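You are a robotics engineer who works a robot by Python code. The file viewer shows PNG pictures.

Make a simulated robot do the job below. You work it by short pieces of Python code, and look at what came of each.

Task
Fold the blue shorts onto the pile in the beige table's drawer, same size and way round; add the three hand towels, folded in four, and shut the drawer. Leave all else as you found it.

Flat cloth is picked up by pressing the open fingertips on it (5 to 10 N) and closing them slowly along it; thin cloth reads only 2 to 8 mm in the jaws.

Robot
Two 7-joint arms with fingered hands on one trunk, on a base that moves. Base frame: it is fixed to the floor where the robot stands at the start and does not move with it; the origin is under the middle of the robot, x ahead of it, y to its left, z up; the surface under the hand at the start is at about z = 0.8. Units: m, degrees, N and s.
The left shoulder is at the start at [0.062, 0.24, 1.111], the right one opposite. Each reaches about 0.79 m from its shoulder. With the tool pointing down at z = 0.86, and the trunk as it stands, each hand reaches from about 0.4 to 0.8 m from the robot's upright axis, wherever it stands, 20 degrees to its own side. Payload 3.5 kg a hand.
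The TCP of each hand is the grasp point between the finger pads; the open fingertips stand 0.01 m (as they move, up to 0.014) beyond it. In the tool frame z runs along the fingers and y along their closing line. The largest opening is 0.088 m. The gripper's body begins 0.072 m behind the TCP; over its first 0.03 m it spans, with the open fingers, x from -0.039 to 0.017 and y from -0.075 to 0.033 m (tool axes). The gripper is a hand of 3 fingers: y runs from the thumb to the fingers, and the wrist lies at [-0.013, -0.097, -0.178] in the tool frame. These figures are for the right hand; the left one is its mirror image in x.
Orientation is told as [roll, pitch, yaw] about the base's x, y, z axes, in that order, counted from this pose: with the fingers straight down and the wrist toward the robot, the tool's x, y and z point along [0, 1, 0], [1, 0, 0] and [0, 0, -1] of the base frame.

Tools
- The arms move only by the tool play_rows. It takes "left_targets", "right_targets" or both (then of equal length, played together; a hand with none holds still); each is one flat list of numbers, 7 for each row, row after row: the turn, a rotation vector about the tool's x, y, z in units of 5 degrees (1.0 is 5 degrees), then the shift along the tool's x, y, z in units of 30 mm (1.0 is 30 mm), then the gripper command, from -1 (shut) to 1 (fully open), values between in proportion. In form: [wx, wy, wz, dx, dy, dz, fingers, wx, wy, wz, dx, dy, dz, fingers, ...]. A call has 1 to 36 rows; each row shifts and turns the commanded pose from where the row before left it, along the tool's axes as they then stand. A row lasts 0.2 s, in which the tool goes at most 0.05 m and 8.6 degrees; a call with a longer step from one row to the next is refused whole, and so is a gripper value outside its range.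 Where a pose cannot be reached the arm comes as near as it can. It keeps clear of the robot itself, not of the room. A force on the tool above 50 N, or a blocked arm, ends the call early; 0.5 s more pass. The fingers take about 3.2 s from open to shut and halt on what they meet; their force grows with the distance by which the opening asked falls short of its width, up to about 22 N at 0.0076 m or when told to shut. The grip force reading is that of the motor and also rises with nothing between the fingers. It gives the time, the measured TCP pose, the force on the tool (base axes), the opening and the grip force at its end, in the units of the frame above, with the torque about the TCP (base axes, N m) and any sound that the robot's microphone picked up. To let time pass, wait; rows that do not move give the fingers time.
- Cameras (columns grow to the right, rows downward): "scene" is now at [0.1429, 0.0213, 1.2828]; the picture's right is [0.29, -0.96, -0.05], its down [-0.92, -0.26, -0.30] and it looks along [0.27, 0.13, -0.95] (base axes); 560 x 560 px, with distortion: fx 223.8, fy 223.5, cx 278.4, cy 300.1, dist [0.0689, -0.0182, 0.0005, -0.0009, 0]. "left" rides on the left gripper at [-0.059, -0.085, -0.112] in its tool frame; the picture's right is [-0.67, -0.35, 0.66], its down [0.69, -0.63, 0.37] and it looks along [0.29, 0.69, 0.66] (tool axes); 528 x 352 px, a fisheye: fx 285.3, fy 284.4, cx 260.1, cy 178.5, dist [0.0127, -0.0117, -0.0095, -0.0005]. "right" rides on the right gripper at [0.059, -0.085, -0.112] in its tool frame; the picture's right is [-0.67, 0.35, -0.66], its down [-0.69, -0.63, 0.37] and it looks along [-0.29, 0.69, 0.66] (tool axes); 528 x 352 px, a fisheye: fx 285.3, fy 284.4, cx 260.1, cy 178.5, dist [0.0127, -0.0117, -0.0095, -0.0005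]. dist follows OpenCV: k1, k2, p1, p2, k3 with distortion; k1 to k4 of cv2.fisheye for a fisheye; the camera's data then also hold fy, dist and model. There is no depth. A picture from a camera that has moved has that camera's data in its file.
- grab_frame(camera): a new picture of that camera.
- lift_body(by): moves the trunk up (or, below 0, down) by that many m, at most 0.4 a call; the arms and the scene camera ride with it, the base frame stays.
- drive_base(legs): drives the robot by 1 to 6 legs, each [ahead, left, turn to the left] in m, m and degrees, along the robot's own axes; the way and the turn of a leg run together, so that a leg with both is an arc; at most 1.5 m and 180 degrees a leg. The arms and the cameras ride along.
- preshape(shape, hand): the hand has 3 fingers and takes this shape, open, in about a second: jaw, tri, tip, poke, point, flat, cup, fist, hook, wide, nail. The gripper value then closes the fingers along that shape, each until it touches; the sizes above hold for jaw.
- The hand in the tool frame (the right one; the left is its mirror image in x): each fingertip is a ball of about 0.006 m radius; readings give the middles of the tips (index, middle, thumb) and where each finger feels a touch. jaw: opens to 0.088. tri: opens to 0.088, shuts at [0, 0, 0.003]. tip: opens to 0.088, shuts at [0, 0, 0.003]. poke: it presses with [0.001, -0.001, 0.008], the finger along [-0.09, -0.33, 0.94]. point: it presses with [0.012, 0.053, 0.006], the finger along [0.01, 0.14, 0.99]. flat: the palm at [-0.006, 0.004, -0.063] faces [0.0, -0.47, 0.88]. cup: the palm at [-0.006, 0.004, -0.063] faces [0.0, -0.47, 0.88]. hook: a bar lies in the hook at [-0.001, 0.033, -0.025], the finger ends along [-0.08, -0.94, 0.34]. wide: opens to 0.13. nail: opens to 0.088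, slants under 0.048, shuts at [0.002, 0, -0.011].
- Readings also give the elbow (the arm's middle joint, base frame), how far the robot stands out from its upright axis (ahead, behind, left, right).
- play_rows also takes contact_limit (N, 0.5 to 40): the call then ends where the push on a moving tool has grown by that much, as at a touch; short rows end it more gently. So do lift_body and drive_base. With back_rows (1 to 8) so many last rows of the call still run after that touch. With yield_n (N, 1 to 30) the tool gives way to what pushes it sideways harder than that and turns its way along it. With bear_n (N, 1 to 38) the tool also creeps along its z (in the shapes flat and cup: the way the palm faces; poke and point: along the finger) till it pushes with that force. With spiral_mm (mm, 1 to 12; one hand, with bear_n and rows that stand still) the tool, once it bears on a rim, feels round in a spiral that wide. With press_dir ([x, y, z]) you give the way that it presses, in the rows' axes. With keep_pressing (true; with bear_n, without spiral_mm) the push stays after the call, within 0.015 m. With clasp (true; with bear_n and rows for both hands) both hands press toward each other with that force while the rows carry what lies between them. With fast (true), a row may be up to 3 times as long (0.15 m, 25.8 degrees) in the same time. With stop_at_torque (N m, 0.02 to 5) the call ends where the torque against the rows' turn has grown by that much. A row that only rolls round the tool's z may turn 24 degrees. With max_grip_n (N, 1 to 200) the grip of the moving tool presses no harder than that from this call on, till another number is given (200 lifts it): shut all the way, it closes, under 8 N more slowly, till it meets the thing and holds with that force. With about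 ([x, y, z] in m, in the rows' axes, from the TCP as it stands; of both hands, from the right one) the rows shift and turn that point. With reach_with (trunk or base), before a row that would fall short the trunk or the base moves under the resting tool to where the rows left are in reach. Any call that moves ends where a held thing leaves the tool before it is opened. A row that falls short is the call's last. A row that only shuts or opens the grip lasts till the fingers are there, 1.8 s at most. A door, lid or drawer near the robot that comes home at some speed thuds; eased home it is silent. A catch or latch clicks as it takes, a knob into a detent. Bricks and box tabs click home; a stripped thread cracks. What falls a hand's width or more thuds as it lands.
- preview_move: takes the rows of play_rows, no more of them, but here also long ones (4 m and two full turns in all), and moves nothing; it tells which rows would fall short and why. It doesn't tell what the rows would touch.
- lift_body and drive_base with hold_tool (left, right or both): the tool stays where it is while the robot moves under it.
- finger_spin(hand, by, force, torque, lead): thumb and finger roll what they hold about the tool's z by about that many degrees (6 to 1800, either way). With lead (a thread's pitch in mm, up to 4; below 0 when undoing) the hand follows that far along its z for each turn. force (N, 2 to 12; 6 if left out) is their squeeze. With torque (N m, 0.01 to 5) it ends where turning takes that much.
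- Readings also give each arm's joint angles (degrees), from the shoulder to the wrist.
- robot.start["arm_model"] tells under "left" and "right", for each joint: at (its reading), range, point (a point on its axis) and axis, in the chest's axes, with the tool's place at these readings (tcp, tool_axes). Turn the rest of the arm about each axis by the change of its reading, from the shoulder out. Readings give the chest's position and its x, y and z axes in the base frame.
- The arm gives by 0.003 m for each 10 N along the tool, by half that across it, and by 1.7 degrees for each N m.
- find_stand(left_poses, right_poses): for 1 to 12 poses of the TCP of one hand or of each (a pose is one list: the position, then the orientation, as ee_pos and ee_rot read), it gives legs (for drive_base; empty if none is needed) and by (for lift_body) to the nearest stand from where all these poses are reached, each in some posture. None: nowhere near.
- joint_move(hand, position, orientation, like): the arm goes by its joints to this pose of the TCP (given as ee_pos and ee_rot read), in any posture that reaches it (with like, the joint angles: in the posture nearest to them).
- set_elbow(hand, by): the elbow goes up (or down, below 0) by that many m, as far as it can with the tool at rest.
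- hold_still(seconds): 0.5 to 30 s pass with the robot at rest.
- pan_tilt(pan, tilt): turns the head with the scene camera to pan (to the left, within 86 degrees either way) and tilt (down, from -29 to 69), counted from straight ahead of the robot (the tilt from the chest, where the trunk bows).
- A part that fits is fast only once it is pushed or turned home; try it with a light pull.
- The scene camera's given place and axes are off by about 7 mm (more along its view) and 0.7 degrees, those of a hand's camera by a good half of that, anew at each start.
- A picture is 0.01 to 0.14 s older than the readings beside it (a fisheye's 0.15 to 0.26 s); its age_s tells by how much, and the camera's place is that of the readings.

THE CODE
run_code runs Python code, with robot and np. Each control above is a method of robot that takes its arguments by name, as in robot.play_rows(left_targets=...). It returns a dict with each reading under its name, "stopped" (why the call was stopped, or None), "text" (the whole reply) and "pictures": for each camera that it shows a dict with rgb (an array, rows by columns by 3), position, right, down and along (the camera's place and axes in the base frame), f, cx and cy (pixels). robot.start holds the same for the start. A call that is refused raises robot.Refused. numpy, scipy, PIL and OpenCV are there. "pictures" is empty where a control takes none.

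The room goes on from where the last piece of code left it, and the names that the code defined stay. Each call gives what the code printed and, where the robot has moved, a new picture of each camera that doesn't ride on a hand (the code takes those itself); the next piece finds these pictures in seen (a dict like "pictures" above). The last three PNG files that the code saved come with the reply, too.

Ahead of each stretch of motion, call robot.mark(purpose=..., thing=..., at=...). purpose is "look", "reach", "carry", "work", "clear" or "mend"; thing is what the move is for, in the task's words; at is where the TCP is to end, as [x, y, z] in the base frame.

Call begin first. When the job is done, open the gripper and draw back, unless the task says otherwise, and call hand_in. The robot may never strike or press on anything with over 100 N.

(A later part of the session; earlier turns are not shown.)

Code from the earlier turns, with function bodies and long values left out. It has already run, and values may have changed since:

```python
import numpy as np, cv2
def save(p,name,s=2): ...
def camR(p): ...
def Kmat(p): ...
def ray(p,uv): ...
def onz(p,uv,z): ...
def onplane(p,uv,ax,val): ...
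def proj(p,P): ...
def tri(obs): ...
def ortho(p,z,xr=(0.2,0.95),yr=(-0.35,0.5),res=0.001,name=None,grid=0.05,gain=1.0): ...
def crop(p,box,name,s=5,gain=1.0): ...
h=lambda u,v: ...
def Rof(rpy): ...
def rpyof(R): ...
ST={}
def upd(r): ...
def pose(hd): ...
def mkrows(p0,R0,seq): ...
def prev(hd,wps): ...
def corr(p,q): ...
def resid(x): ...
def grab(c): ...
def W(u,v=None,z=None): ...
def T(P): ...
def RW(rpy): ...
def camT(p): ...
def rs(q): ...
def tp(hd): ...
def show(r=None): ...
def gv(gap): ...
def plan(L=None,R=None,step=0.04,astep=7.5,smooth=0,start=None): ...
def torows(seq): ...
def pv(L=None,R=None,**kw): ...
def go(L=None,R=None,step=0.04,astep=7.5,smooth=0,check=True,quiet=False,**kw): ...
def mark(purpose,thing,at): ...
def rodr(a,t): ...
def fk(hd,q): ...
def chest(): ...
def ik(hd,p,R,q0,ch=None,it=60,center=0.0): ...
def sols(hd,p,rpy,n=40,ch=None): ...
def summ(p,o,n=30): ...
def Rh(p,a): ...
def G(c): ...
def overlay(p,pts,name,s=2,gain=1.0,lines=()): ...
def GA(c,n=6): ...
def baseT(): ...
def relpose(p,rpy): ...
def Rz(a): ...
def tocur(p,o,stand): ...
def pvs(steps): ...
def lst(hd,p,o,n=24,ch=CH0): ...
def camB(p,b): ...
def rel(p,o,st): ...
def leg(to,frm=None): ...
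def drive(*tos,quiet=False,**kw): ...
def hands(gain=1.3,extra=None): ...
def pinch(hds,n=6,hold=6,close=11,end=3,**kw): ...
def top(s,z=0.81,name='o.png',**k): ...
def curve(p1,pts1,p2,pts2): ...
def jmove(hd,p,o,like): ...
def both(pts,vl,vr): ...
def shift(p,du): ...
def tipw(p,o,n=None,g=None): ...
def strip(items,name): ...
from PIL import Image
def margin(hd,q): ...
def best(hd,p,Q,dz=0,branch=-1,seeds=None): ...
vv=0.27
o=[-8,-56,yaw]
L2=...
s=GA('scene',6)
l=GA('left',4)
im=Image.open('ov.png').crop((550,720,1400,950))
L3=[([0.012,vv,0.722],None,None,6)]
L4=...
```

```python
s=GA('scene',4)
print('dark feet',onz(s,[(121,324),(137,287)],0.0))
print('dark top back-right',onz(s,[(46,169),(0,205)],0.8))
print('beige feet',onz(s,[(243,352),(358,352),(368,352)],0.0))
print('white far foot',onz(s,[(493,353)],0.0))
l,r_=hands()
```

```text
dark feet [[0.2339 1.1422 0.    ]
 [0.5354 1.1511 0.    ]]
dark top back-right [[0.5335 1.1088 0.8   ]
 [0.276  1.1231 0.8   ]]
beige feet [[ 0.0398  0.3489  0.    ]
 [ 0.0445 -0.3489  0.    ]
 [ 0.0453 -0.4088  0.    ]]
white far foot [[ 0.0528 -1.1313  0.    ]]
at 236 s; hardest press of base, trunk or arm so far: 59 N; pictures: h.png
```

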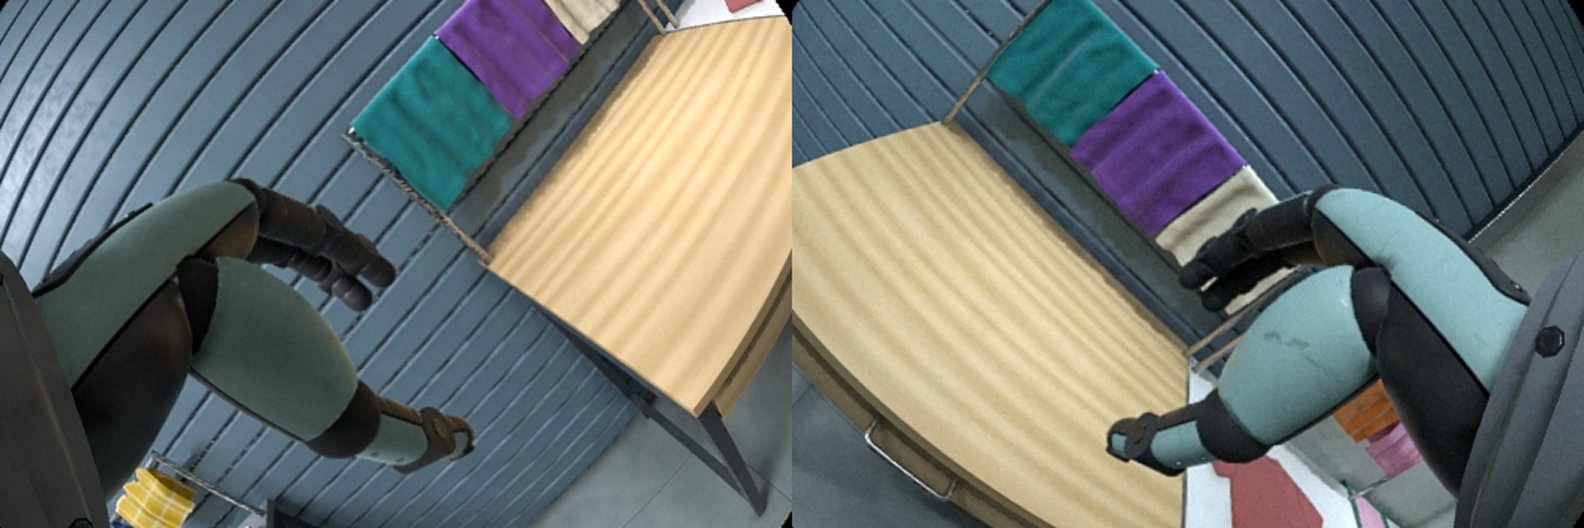

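```python
s_far=s; l_far=l; r_far=r_
mark('reach','teal hand towel',[0.33,0.54,1.13])
r=drive([-0.225,0.231,0])
l=GA('left',6); r_=GA('right',6); s=GA('scene',6)
Image.fromarray(cv2.resize(np.clip(l['rgb']*1.4,0,255).astype(np.uint8),None,fx=2.5,fy=2.5,interpolation=cv2.INTER_CUBIC)).save('l.png')
Image.fromarray(cv2.resize(np.clip(r_['rgb']*1.4,0,255).astype(np.uint8),None,fx=2.5,fy=2.5,interpolation=cv2.INTER_CUBIC)).save('r.png')
```

```text
[[0.4209, 0.0871, -0.1]] dt 3.2
t 238.9 stopped: None
left [0.3298 0.5409 1.1312] [  0.  -24.4 -11.7] F [-0.7 -0.9 -0.5] gap 0.0614 gf 0.1 elb [-0.056  0.75   1.186] [70.6, 96.3, -38.0, 115.2, 89.4, -58.5, 55.3]
right [0.2998 0.0798 1.1383] [  0.  -25.    0.1] F [-4.  -1.4 -0.2] gap 0.0577 gf 0.1 elb [ 0.071 -0.206  1.189] [95.0, 69.8, -51.3, 127.1, 86.3, -108.7, 110.7]
base [-0.233   0.2317] 0.1 chest [-0.2016  0.2335  1.115 ] [-0.194, 0.261] [0.61, 0.25, 0.59, 0.5]
  > hardest press of base, trunk or arm so far: 59 N
  > stops so far: 1
at 239 s; hardest press of base, trunk or arm so far: 59 N; pictures: scene, l.png, r.png
```

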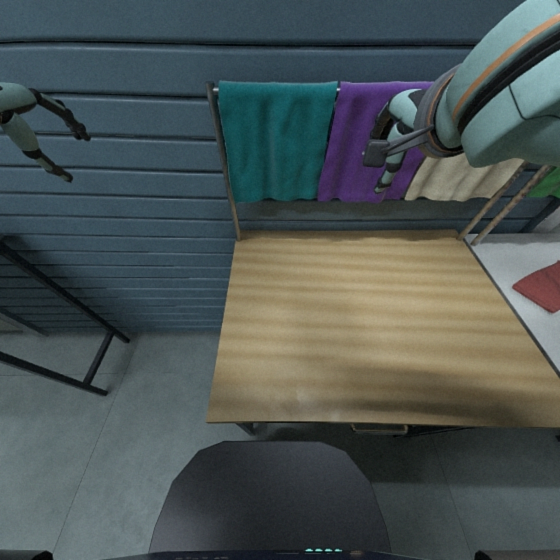

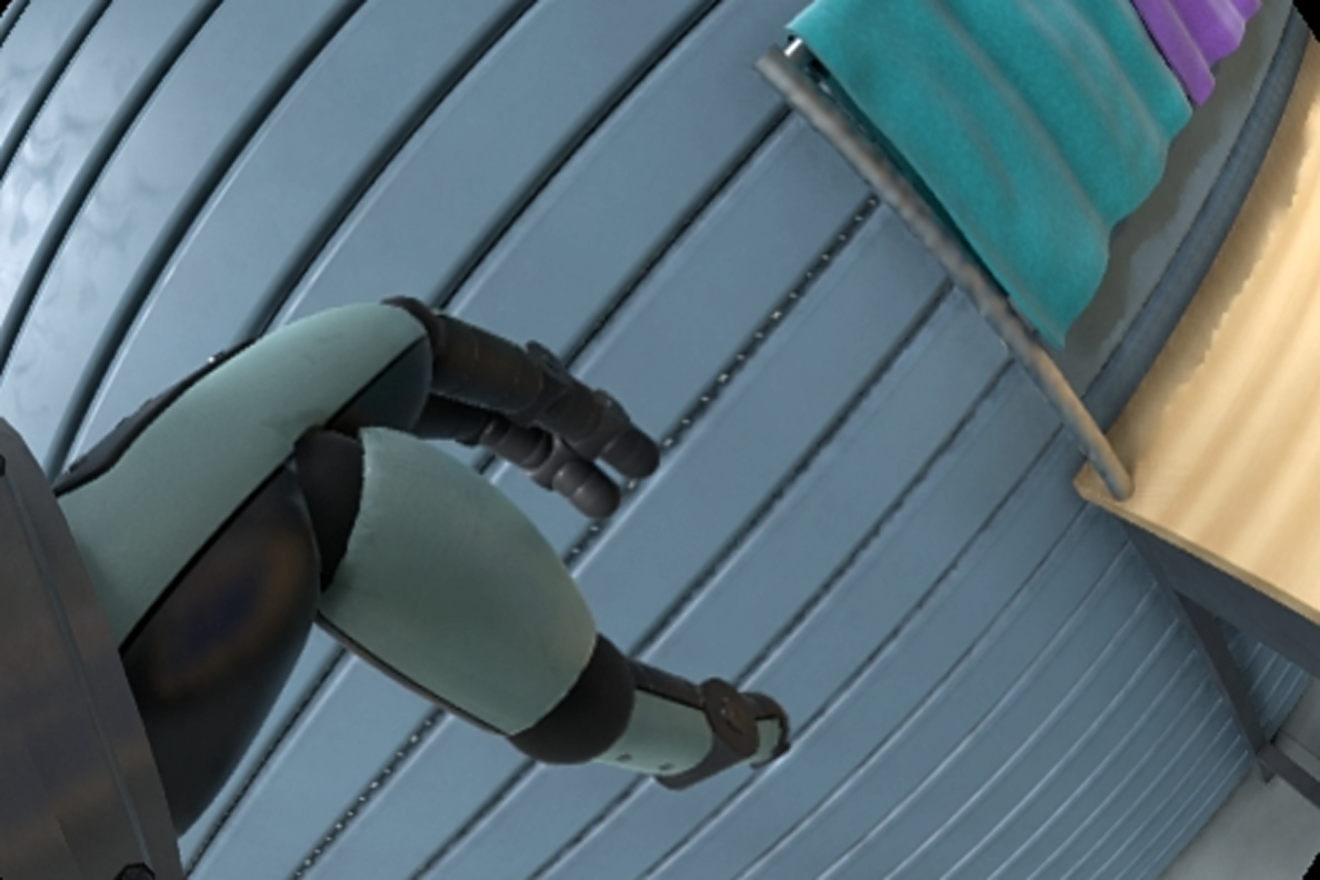

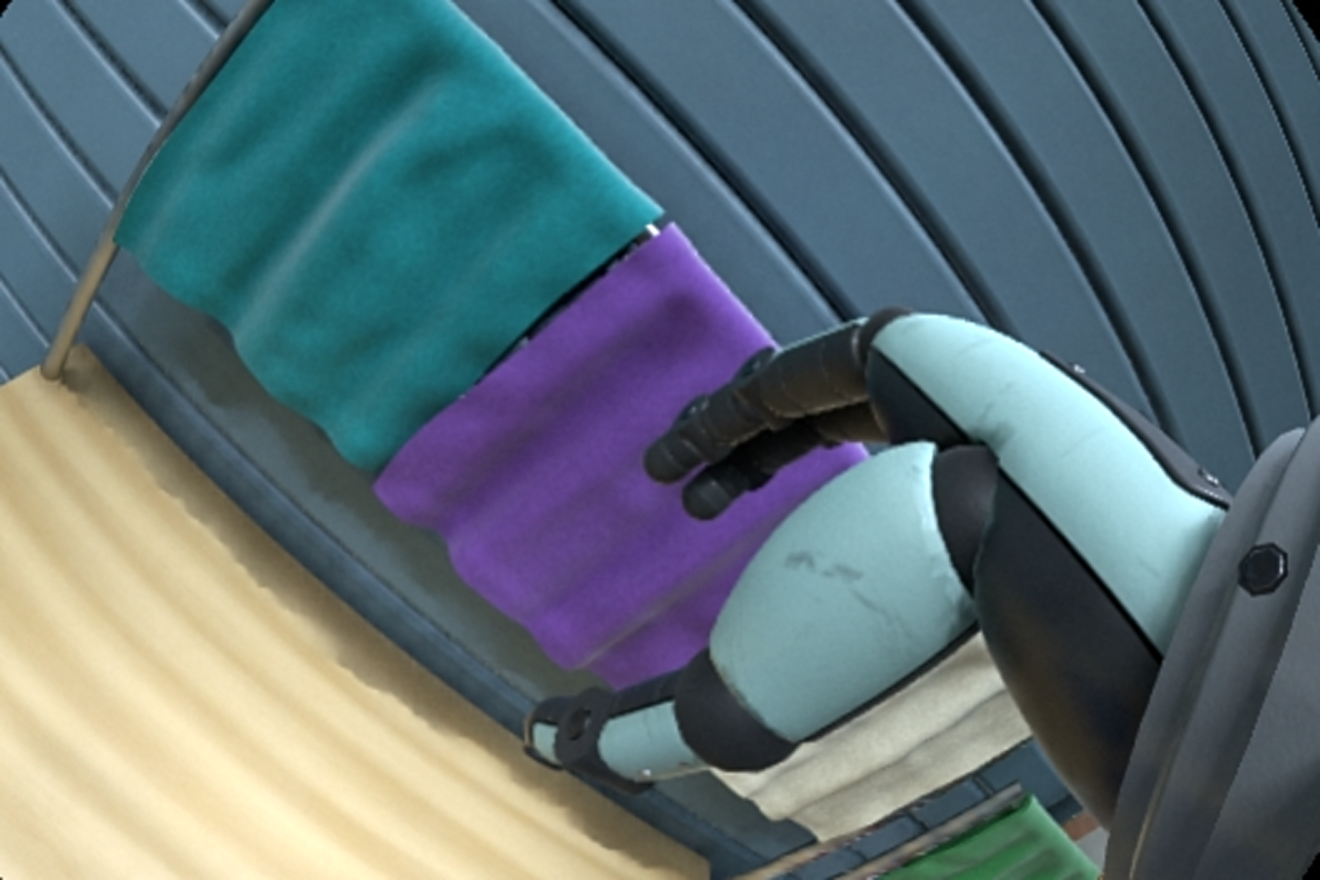

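```python
def front(p,u,vr=(-0.4,0.42),zr=(0.88,1.22),res=0.0008,name='f.png',gain=1.4,gamma=1.0,grid=0.02):
    vs=np.arange(vr[1],vr[0],-res); zs=np.arange(zr[1],zr[0],-res)
    V,Z=np.meshgrid(vs,zs); P=np.stack([np.full_like(V,u),V,Z],-1).reshape(-1,3)
    uv=proj(p,P).reshape(V.shape+(2,)).astype(np.float32)
    im=cv2.remap(p['rgb'],uv[...,0],uv[...,1],cv2.INTER_CUBIC)
    im=np.clip(255*(im/255.)**gamma*gain,0,255).astype(np.uint8)
    for z in np.arange(np.ceil(zr[0]/grid)*grid,zr[1],grid):
        r=int(round((zr[1]-z)/res)); cv2.line(im,(0,r),(8,r),(255,255,0),1); cv2.putText(im,'%.2f'%z,(10,r+4),0,0.4,(255,255,0),1)
    for k,v in enumerate(np.arange(np.ceil(vr[0]/grid)*grid,vr[1],grid)):
        c=int(round((vr[1]-v)/res)); cv2.line(im,(c,0),(c,8),(255,255,0),1)
        if res<0.0006 or k%2==0: cv2.putText(im,'%.2f'%v,(c-14,20),0,0.4,(255,255,0),1)
    if name: Image.fromarray(im).save(name)
    return im
l=GA('left',16)
front(l,0.535,vr=(0.22,0.42),res=0.0003,name='f.png',gain=1.3,gamma=0.6)
crop(l,(290,0,470,210),'c.png',6,2.2)
crop(s,(195,70,355,220),'c2.png',7,1.6)
```

```text
at 239 s; hardest press of base, trunk or arm so far: 59 N; pictures: f.png, c.png, c2.png
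```

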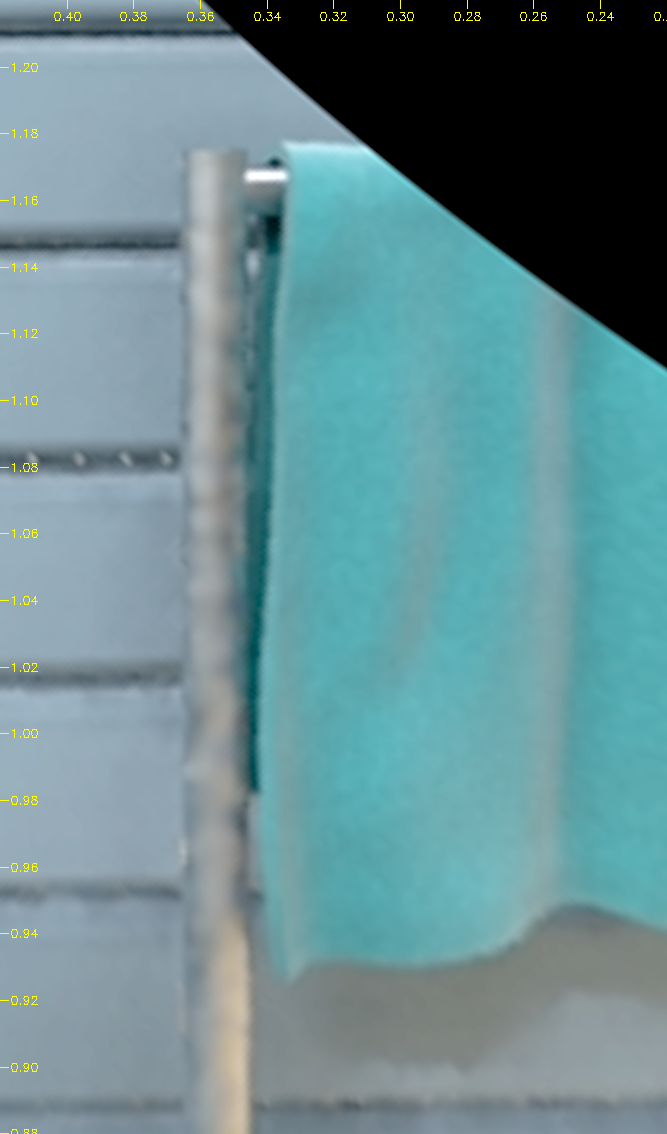

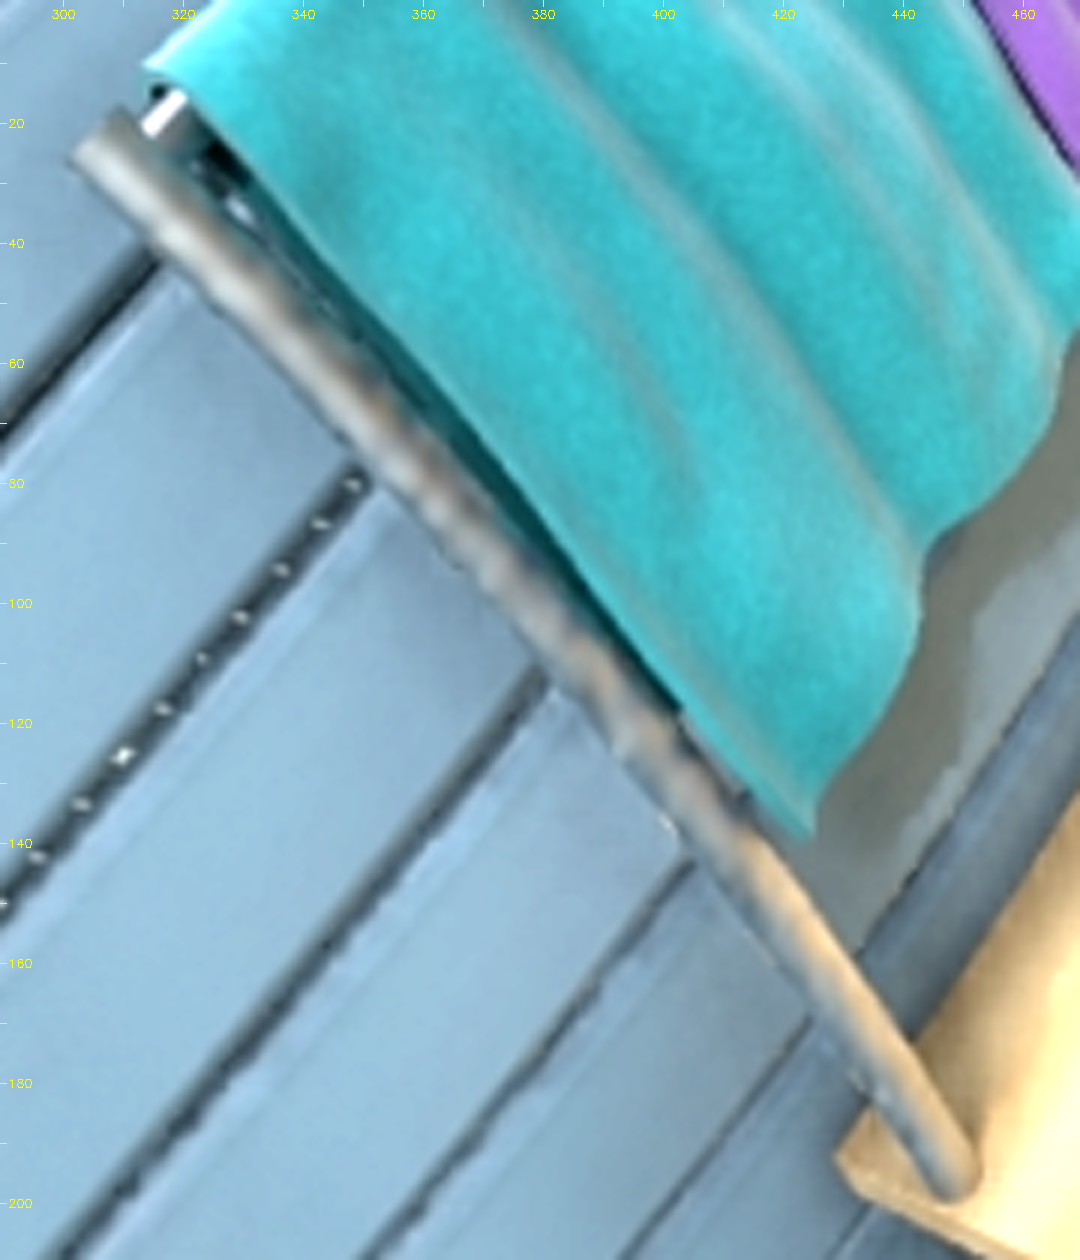

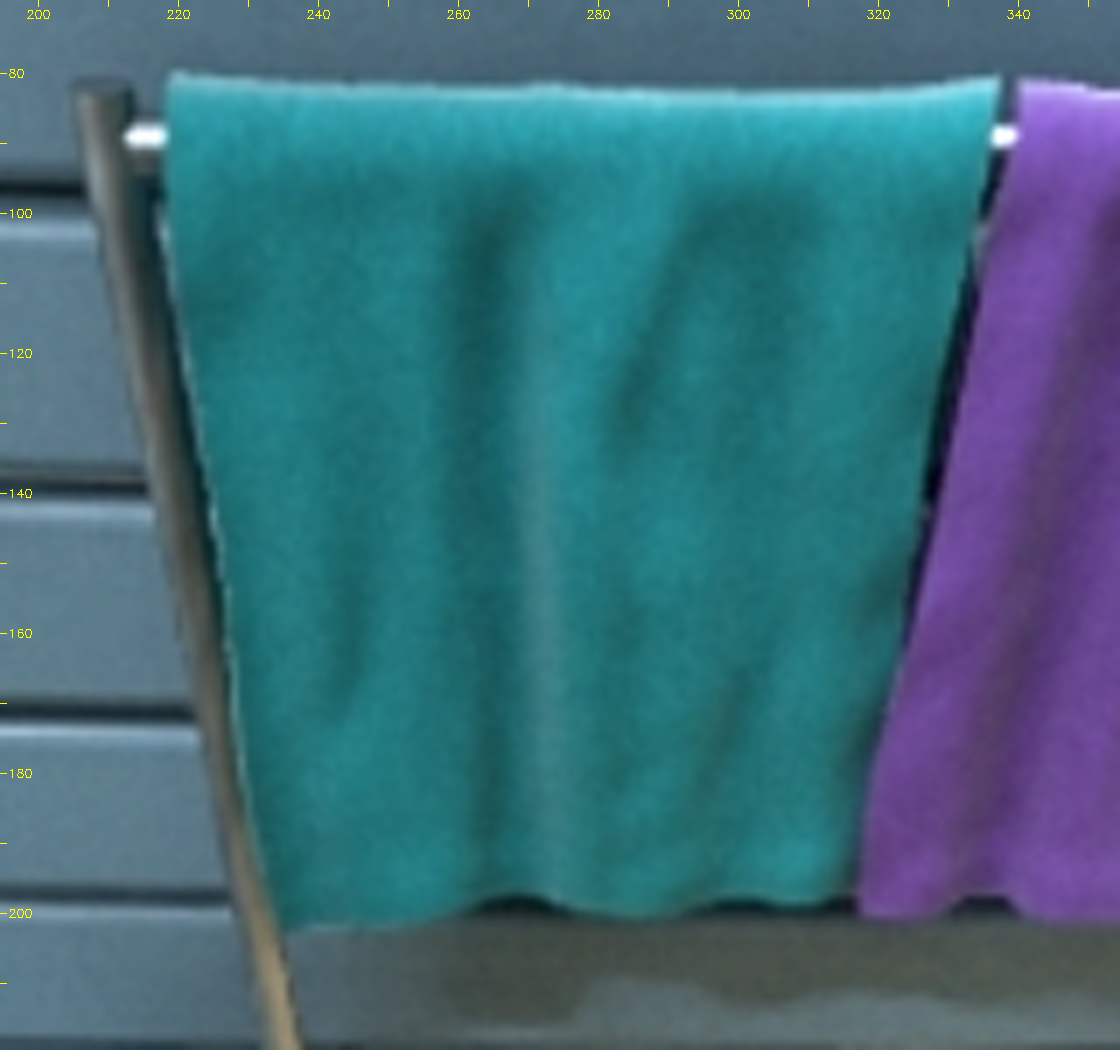

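```python
r_=GA('right',12); s=GA('scene',10)
print('hem BL',tri([(l,(424,138.5)),(s,(233.5,202.5)),(r_,(47,97))]))
print('hem BL l+s',tri([(l,(424,138.5)),(s,(233.5,202.5))]))
print('top-left',tri([(l,(313.5,9.5)),(s,(218.8,80.5))]))
print('top-right',tri([(r_,(265,85)),(s,(337.3,80.5))]))
print('highlight gap',tri([(r_,(261,91.5)),(s,(338,89))]))
print('highlight left',tri([(l,(316.5,18)),(s,(215,89))]))
print('post top',tri([(l,(305,21.5)),(s,(209,82))]))
print('post foot',tri([(l,(448,197)),(s,(238,238))]), onz(l,[(448,197)],0.8))
print('back hem on u', [onplane(l,[(402.5,118)],0,u)[0] for u in(0.52,0.535,0.55)])
crop(r_,(230,60,310,130),'c.png',12,1.5)
front(r_,0.52,vr=(-0.05,0.38),res=0.0004,name='f.png',gain=1.2,gamma=0.7)
front(s,0.52,vr=(-0.05,0.38),res=0.0004,name='f2.png',gain=1.2,gamma=0.7)
```

```text
hem BL (array([0.5137, 0.3472, 0.9443]), [0.0015, 0.004, 0.0028])
hem BL l+s (array([0.5064, 0.3494, 0.9495]), [0.0008, 0.0008])
top-left (array([0.5239, 0.34  , 1.1784]), [0.0004, 0.0004])
top-right (array([0.5343, 0.1178, 1.1765]), [0.001, 0.001])
highlight gap (array([0.5196, 0.1163, 1.1685]), [0.0006, 0.0006])
highlight left (array([0.518 , 0.3486, 1.1685]), [0.0008, 0.0008])
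post top (array([0.5263, 0.3592, 1.1754]), [0.0003, 0.0003])
post foot (array([0.5287, 0.361 , 0.8088]), [0.0012, 0.0012]) [[0.5348 0.3583 0.8   ]]
back hem on u [array([0.52  , 0.3513, 0.9921]), array([0.535 , 0.3439, 0.9826]), array([0.55  , 0.3366, 0.9732])]
at 239 s; hardest press of base, trunk or arm so far: 59 N; pictures: c.png, f.png, f2.png
```

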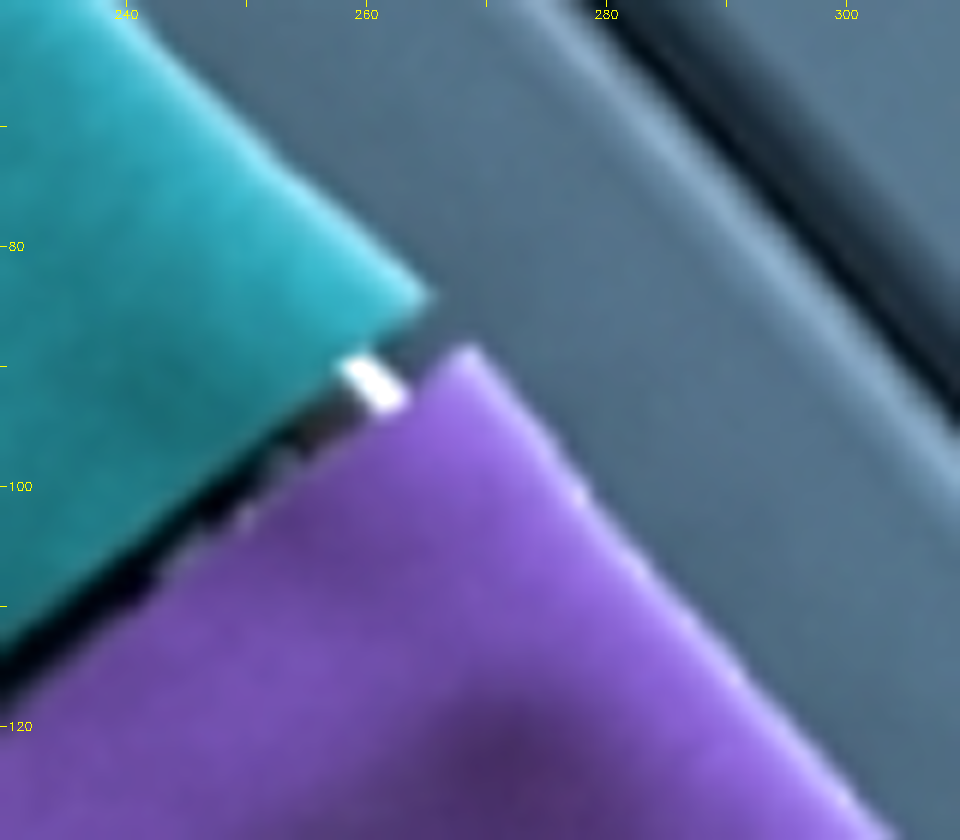

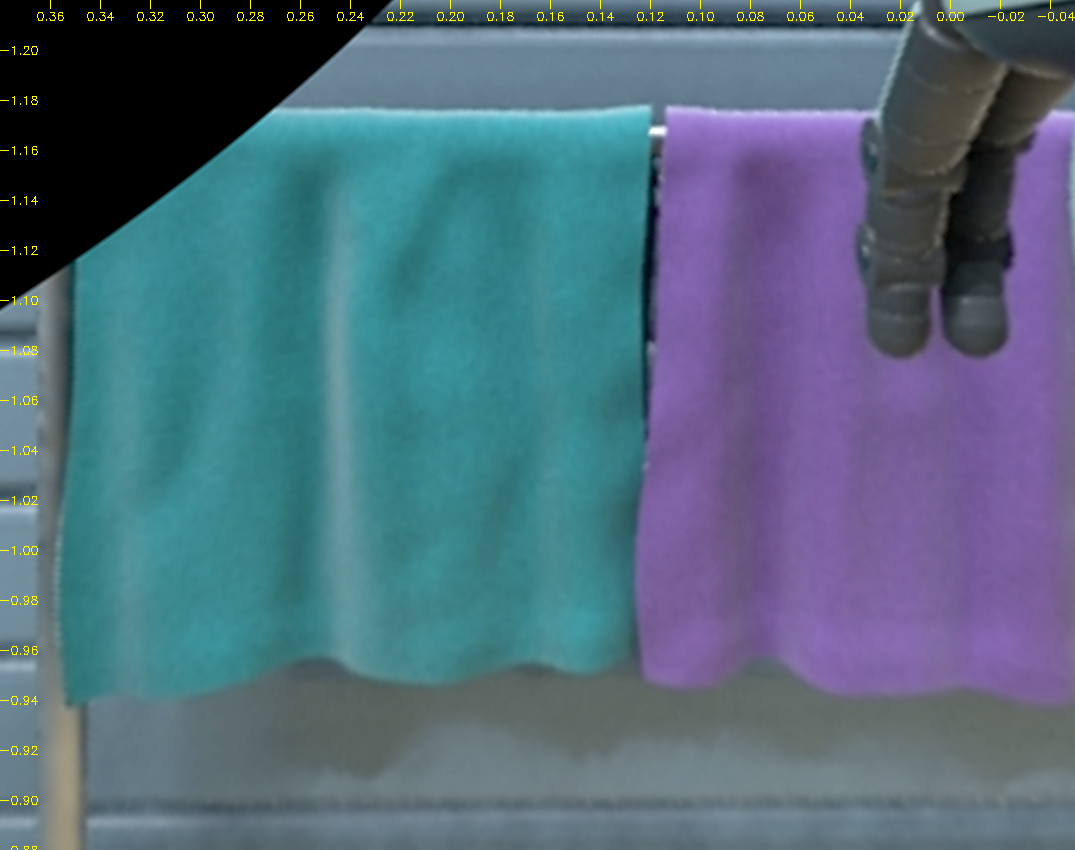

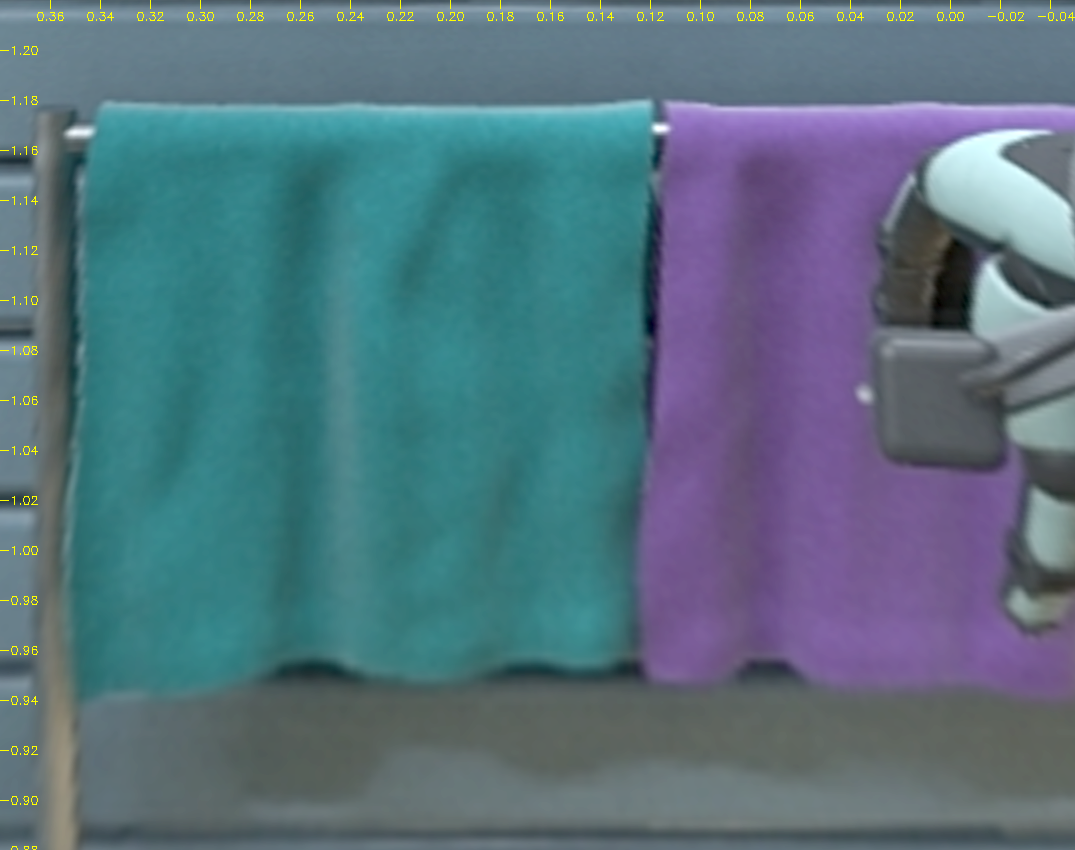

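```python
RC=np.array([0.5265,0,1.1645]); PR=[0,-55,0]; ZR=Rof(PR)[:,2]; YR=Rof(PR)[:,1]
def railp(v,back): return RC+[0,v,0]-back*ZR
vl,vr=0.318,0.141
L1=[([0.41,0.37,1.19],[0,-48,-3],gv(0.056)),(railp(vl,0.06),PR,None),(railp(vl,0.03),PR,None,2),(railp(vl,0.005),PR,None,3)]
R1=[([0.41,0.125,1.19],[0,-48,0],gv(0.056)),(railp(vr,0.06),PR,None),(railp(vr,0.03),PR,None,2),(railp(vr,0.005),PR,None,3)]
print(pv(L1,R1,smooth=1))
mark('reach','teal hand towel',railp(vl,0.005))
r=go(L=L1,R=R1,smooth=1)
l,r_=hands()
```

```text
13 rows; every row is in reach
t 242.6 stopped: None
left [0.5207 0.3172 1.1683] [  0.2 -55.   -0.3] F [ 1.1 -1.8 -0.6] gap 0.057 gf 0.0 elb [0.146 0.551 1.12 ] [90.8, 39.7, -54.3, 81.1, 20.9, -69.6, 92.2]
right [0.5212 0.141  1.1682] [ -0.1 -54.8   0. ] F [-3.7 -1.6 -2.3] gap 0.0548 gf 0.0 elb [ 0.144 -0.095  1.141] [94.2, 43.4, -61.1, 82.1, 23.6, -69.2, 97.3]
base [-0.233   0.2317] 0.1 chest [-0.2011  0.2327  1.1153] [-0.194, 0.261] [0.78, 0.25, 0.39, 0.4]
  > left joints allow a turn about the tool's z of: [50.0, -90.0]
  > right joints allow a turn about the tool's z of: [100.0, -60.0]
  > hardest press of base, trunk or arm so far: 59 N
  > stops so far: 1
at 243 s; hardest press of base, trunk or arm so far: 59 N; pictures: scene, h.png
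```

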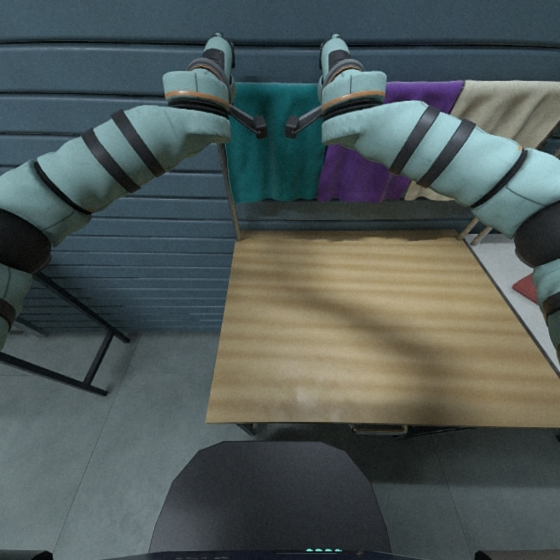

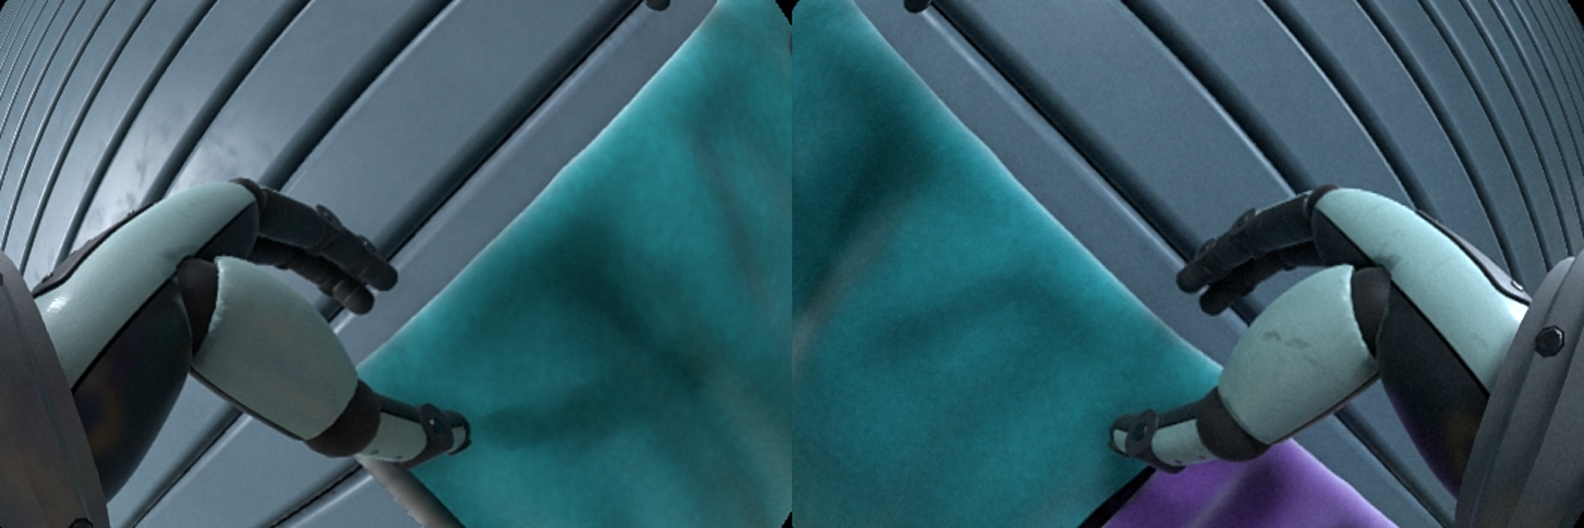

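```python
mark('reach','teal hand towel',railp(vl,0.005))
r=go(L=[(None,None,-1,6)],R=[(None,None,-1,6)],check=False)
l0,r0=hands(); Image.open('h.png').save('h0.png')
mark('carry','teal hand towel',railp(vl,0.03))
r=go(L=[(railp(vl,0.015),PR,-1,4),(railp(vl,0.024),PR,-1,7),(railp(vl,0.032),PR,-1,3)],R=[(railp(vr,0.015),PR,-1,4),(railp(vr,0.024),PR,-1,7),(railp(vr,0.032),PR,-1,3)],check=False)
l,r_=hands()
```

```text
t 246.3 stopped: None
left [0.5168 0.3178 1.1719] [  0.2 -55.2  -0.3] F [-1.6 -0.5  2.7] gap 0.0 gf 21.9 elb [0.146 0.551 1.12 ] [90.8, 39.7, -54.3, 81.0, 20.9, -69.5, 92.1]
right [0.5163 0.1418 1.1722] [ -0.  -55.2   0. ] F [-9.   1.8  1.1] gap 0.0 gf 21.5 elb [ 0.144 -0.095  1.141] [94.2, 43.4, -61.1, 82.2, 23.4, -69.2, 97.4]
base [-0.233   0.2317] 0.1 chest [-0.2053  0.233   1.1154] [-0.194, 0.261] [0.76, 0.25, 0.39, 0.4]
  > left_mean force: [-0.22, -1.64, 0.83]
  > right_mean force: [-5.47, 0.37, -0.33]
  > left joints allow a turn about the tool's z of: [50.0, -90.0]
  > right joints allow a turn about the tool's z of: [100.0, -60.0]
  > hardest press of base, trunk or arm so far: 59 N
  > stops so far: 1
t 249.4 stopped: None
left [0.5039 0.3181 1.1798] [  0.3 -55.   -0.3] F [ 2.9 -2.5 -2.4] gap 0.0 gf 22.0 elb [0.143 0.56  1.126] [91.2, 41.7, -53.9, 85.9, 24.0, -73.9, 92.9]
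right [0.5047 0.1405 1.18  ] [ -0.1 -55.    0. ] F [-2.2 -0.9 -3.7] gap 0.0 gf 22.1 elb [ 0.14  -0.105  1.147] [94.9, 45.6, -60.8, 86.8, 26.4, -73.0, 98.2]
base [-0.233   0.2317] 0.1 chest [-0.2009  0.2326  1.1149] [-0.194, 0.261] [0.75, 0.25, 0.4, 0.41]
  > left joints allow a turn about the tool's z of: [60.0, -100.0]
  > right joints allow a turn about the tool's z of: [100.0, -60.0]
  > hardest press of base, trunk or arm so far: 59 N
  > stops so far: 1
at 249 s; hardest press of base, trunk or arm so far: 59 N; pictures: scene, h0.png, h.png
```

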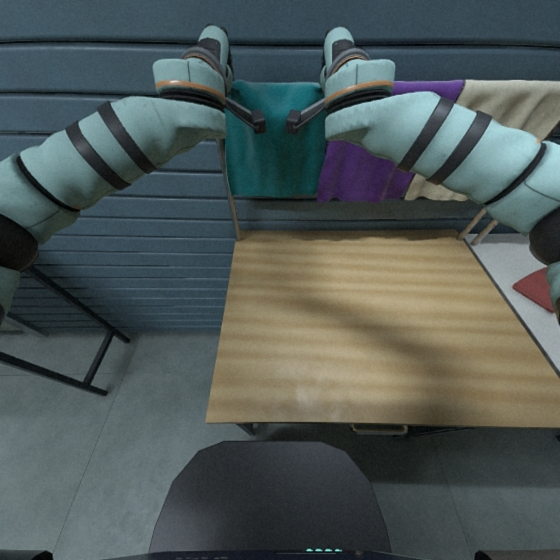

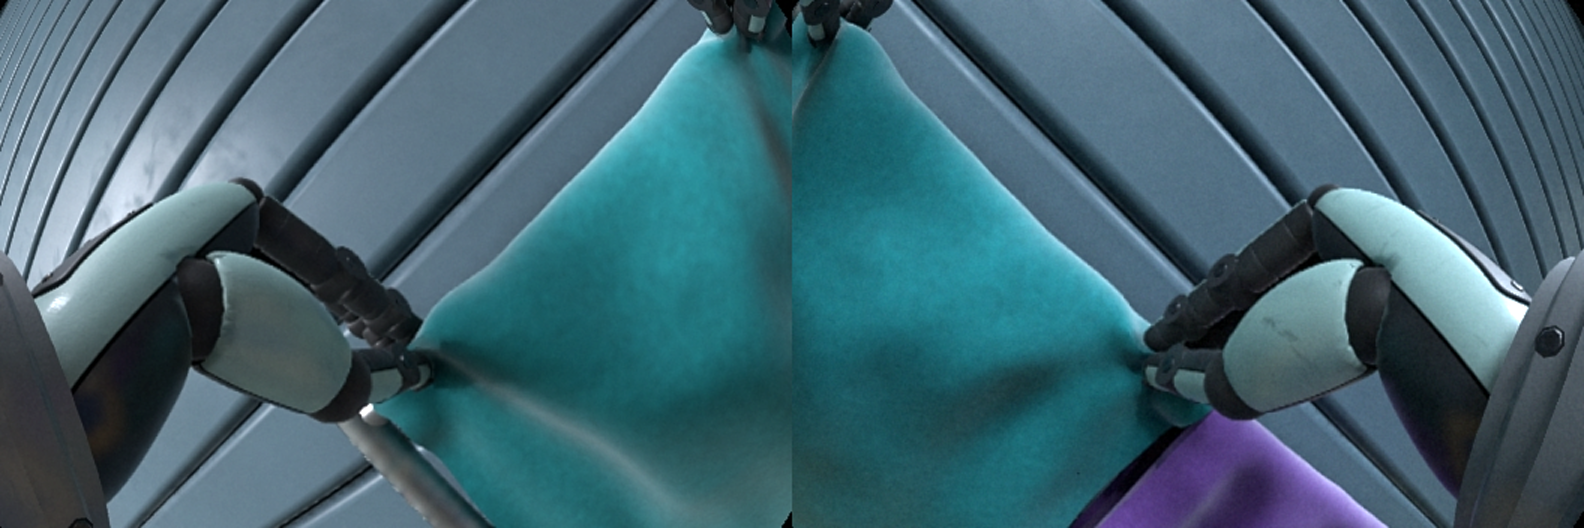

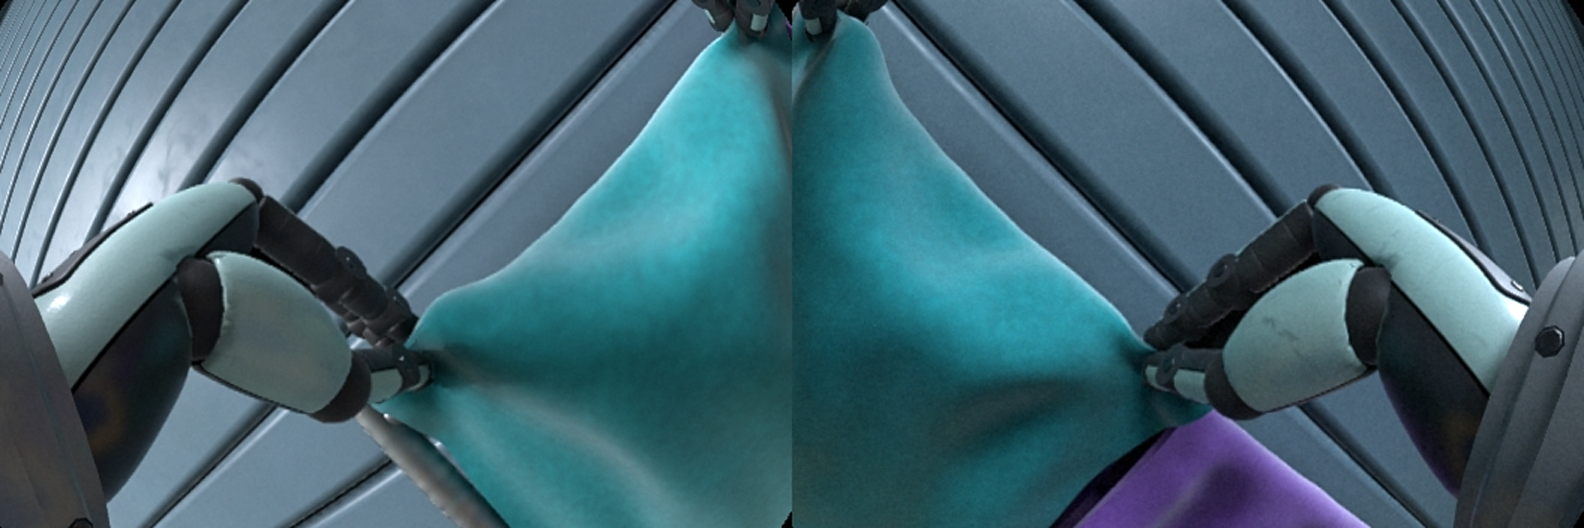

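```python
l=GA('left',6); r_=GA('right',6)
def zoomh(l,r_,g=1.8,name='z.png'):
    a=cv2.resize(np.clip(255*(l['rgb'][170:300,220:350]/255.)**0.7*1.15,0,255).astype(np.uint8),None,fx=6,fy=6,interpolation=cv2.INTER_CUBIC)
    b=cv2.resize(np.clip(255*(r_['rgb'][170:300,175:305]/255.)**0.7*1.15,0,255).astype(np.uint8),None,fx=6,fy=6,interpolation=cv2.INTER_CUBIC)
    Image.fromarray(np.concatenate([a,b],1)).save(name)
zoomh(l,r_)
a=cv2.resize(np.clip(255*(l['rgb'][0:70,440:528]/255.)**0.7*1.2,0,255).astype(np.uint8),None,fx=8,fy=8,interpolation=cv2.INTER_CUBIC)
b=cv2.resize(np.clip(255*(r_['rgb'][0:70,0:88]/255.)**0.7*1.2,0,255).astype(np.uint8),None,fx=8,fy=8,interpolation=cv2.INTER_CUBIC)
Image.fromarray(np.concatenate([a,b],1)).save('z2.png')
print(ST['left_fingertips'],ST['right_fingertips'],ST.get('left_touch'),ST.get('right_touch'))
print(r['text'])
```

```text
[[-0.0053, 0.0012, 0.0033], [0.0049, 0.0051, 0.0044], [0.0016, -0.0094, 0.0015]] [[0.0051, 0.0004, 0.0033], [-0.0086, 0.0019, 0.0033], [-0.0018, -0.0092, 0.0021]] [None, [0.01, 0.0385, -0.0433], None] [[0.0067, 0.0036, -0.0097], None, [0.0003, -0.0055, -0.0075]]
time_s: 249.4
left_ee_pos: [0.8174, 0.4021, 1.1798]
left_ee_rot: [0.3, -55.0, -4.2]
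left_force: [2.7, -2.7, -2.4]
left_torque: [0.13, -0.16, 0.34]
left_finger_gap: 0.0
left_grip_force: 22.0
left_shape: jaw
left_fingertips: [[-0.0053, 0.0012, 0.0033], [0.0049, 0.0051, 0.0044], [0.0016, -0.0094, 0.0015]]
left_joint angles: [91.2, 41.7, -53.9, 85.9, 24.0, -73.9, 92.9]
left_elbow: [0.474, 0.668, 1.126]
right_ee_pos: [0.8061, 0.2248, 1.18]
right_ee_rot: [-0.1, -55.0, -3.9]
right_force: [-2.3, -0.7, -3.7]
right_torque: [0.11, -0.42, 0.25]
right_finger_gap: 0.0
right_grip_force: 22.1
right_shape: jaw
right_fingertips: [[0.0051, 0.0004, 0.0033], [-0.0086, 0.0019, 0.0033], [-0.0018, -0.0092, 0.0021]]
right_joint angles: [94.9, 45.6, -60.8, 86.8, 26.4, -73.0, 98.2]
right_elbow: [0.426, 0.005, 1.147]
left joints allow a turn about the tool's z of: [60.0, -100.0]
right joints allow a turn about the tool's z of: [100.0, -60.0]
trunk travel left (down, up): [-0.194, 0.261]
robot x, y, heading: [0.0763, 0.366, -3.8]
stands out: [0.75, 0.25, 0.4, 0.41]
chest position: [0.1084, 0.3647, 1.1149]
chest axes: [[0.9808, -0.0646, -0.1838], [0.0657, 0.9978, 0.0], [0.1834, -0.0121, 0.983]]
head pan, tilt: [0.0, 45.0]
hardest press of base, trunk or arm so far: 59 N
stops so far: 1
at 250 s; hardest press of base, trunk or arm so far: 59 N; pictures: z.png, z2.png
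```

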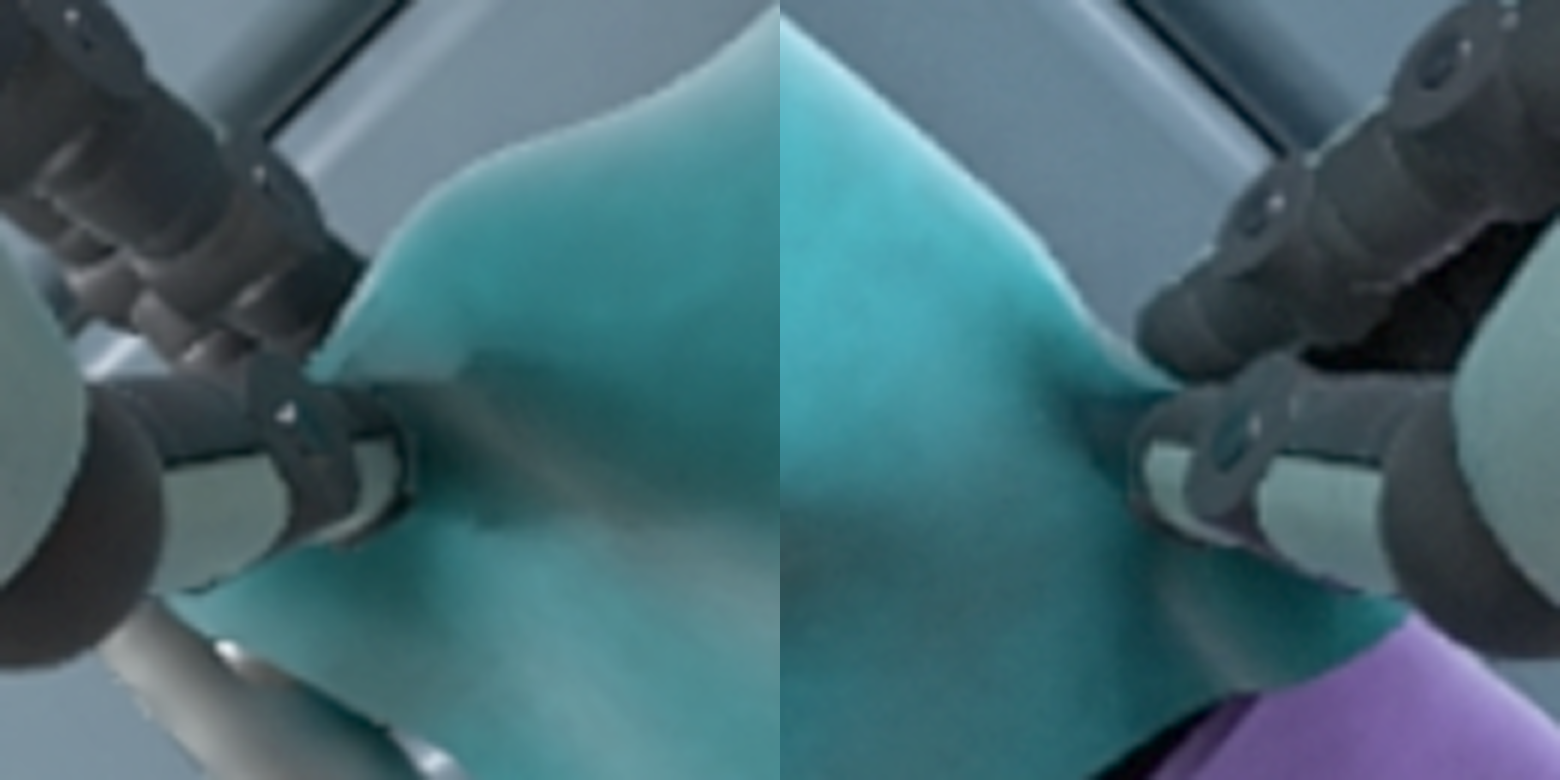

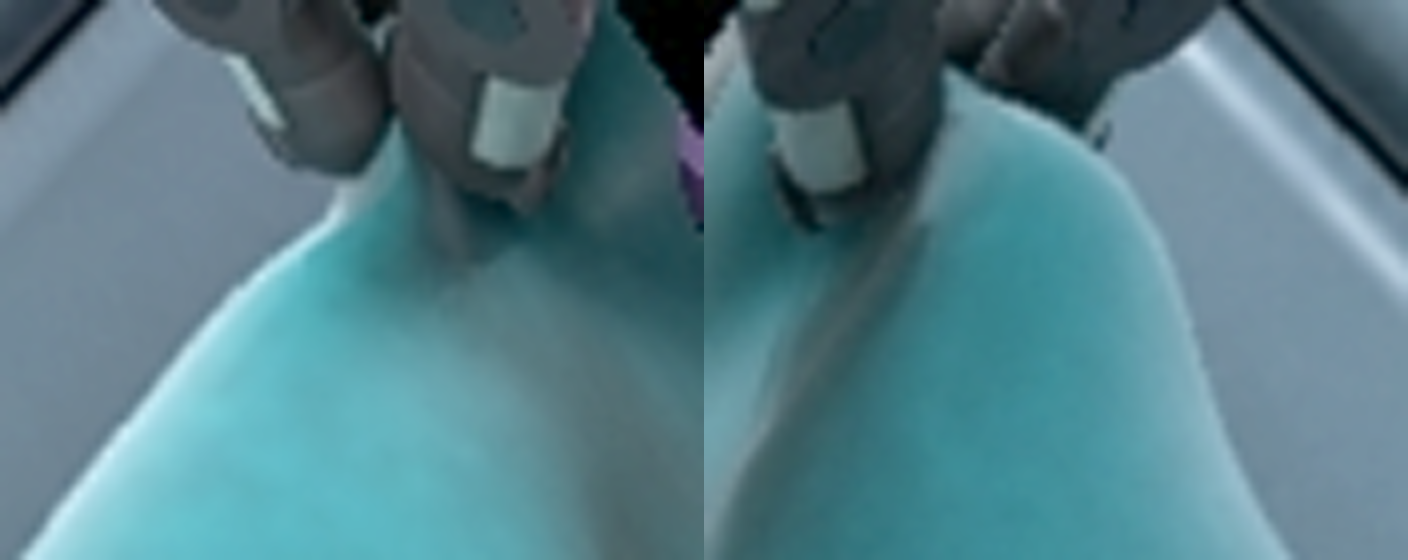

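```python
P1=[0,-45,0]
pts=[(0.49,1.22,[0,-52,0],-1),(0.465,1.30,P1,-1),(0.43,1.37,P1,-1),(0.38,1.37,P1,-1)]
mark('carry','teal hand towel',[0.38,vl,1.37])
r=go(**both(pts,vl,vr),step=0.018,smooth=1)
l,r_=hands()
```

```text
t 253.8 stopped: None
left [0.38   0.3189 1.3701] [ -0.5 -44.9   0.4] F [ 1.4 -2.3 -1.1] gap 0.0 gf 22.2 elb [0.122 0.547 1.248] [114.1, 45.4, -41.6, 88.4, 68.6, -106.9, 86.4]
right [0.3796 0.1399 1.3699] [  0.1 -44.9   0. ] F [-3.3 -1.2 -1.5] gap 0.0 gf 22.9 elb [ 0.105 -0.101  1.272] [119.1, 51.6, -51.6, 89.7, 72.7, -100.7, 88.8]
base [-0.233   0.2317] 0.1 chest [-0.202   0.2326  1.1146] [-0.194, 0.261] [0.63, 0.25, 0.39, 0.41]
  > left joints allow a turn about the tool's z of: [110.0, -60.0]
  > right joints allow a turn about the tool's z of: [60.0, -110.0]
  > hardest press of base, trunk or arm so far: 59 N
  > stops so far: 1
at 254 s; hardest press of base, trunk or arm so far: 59 N; pictures: scene, h.png
```

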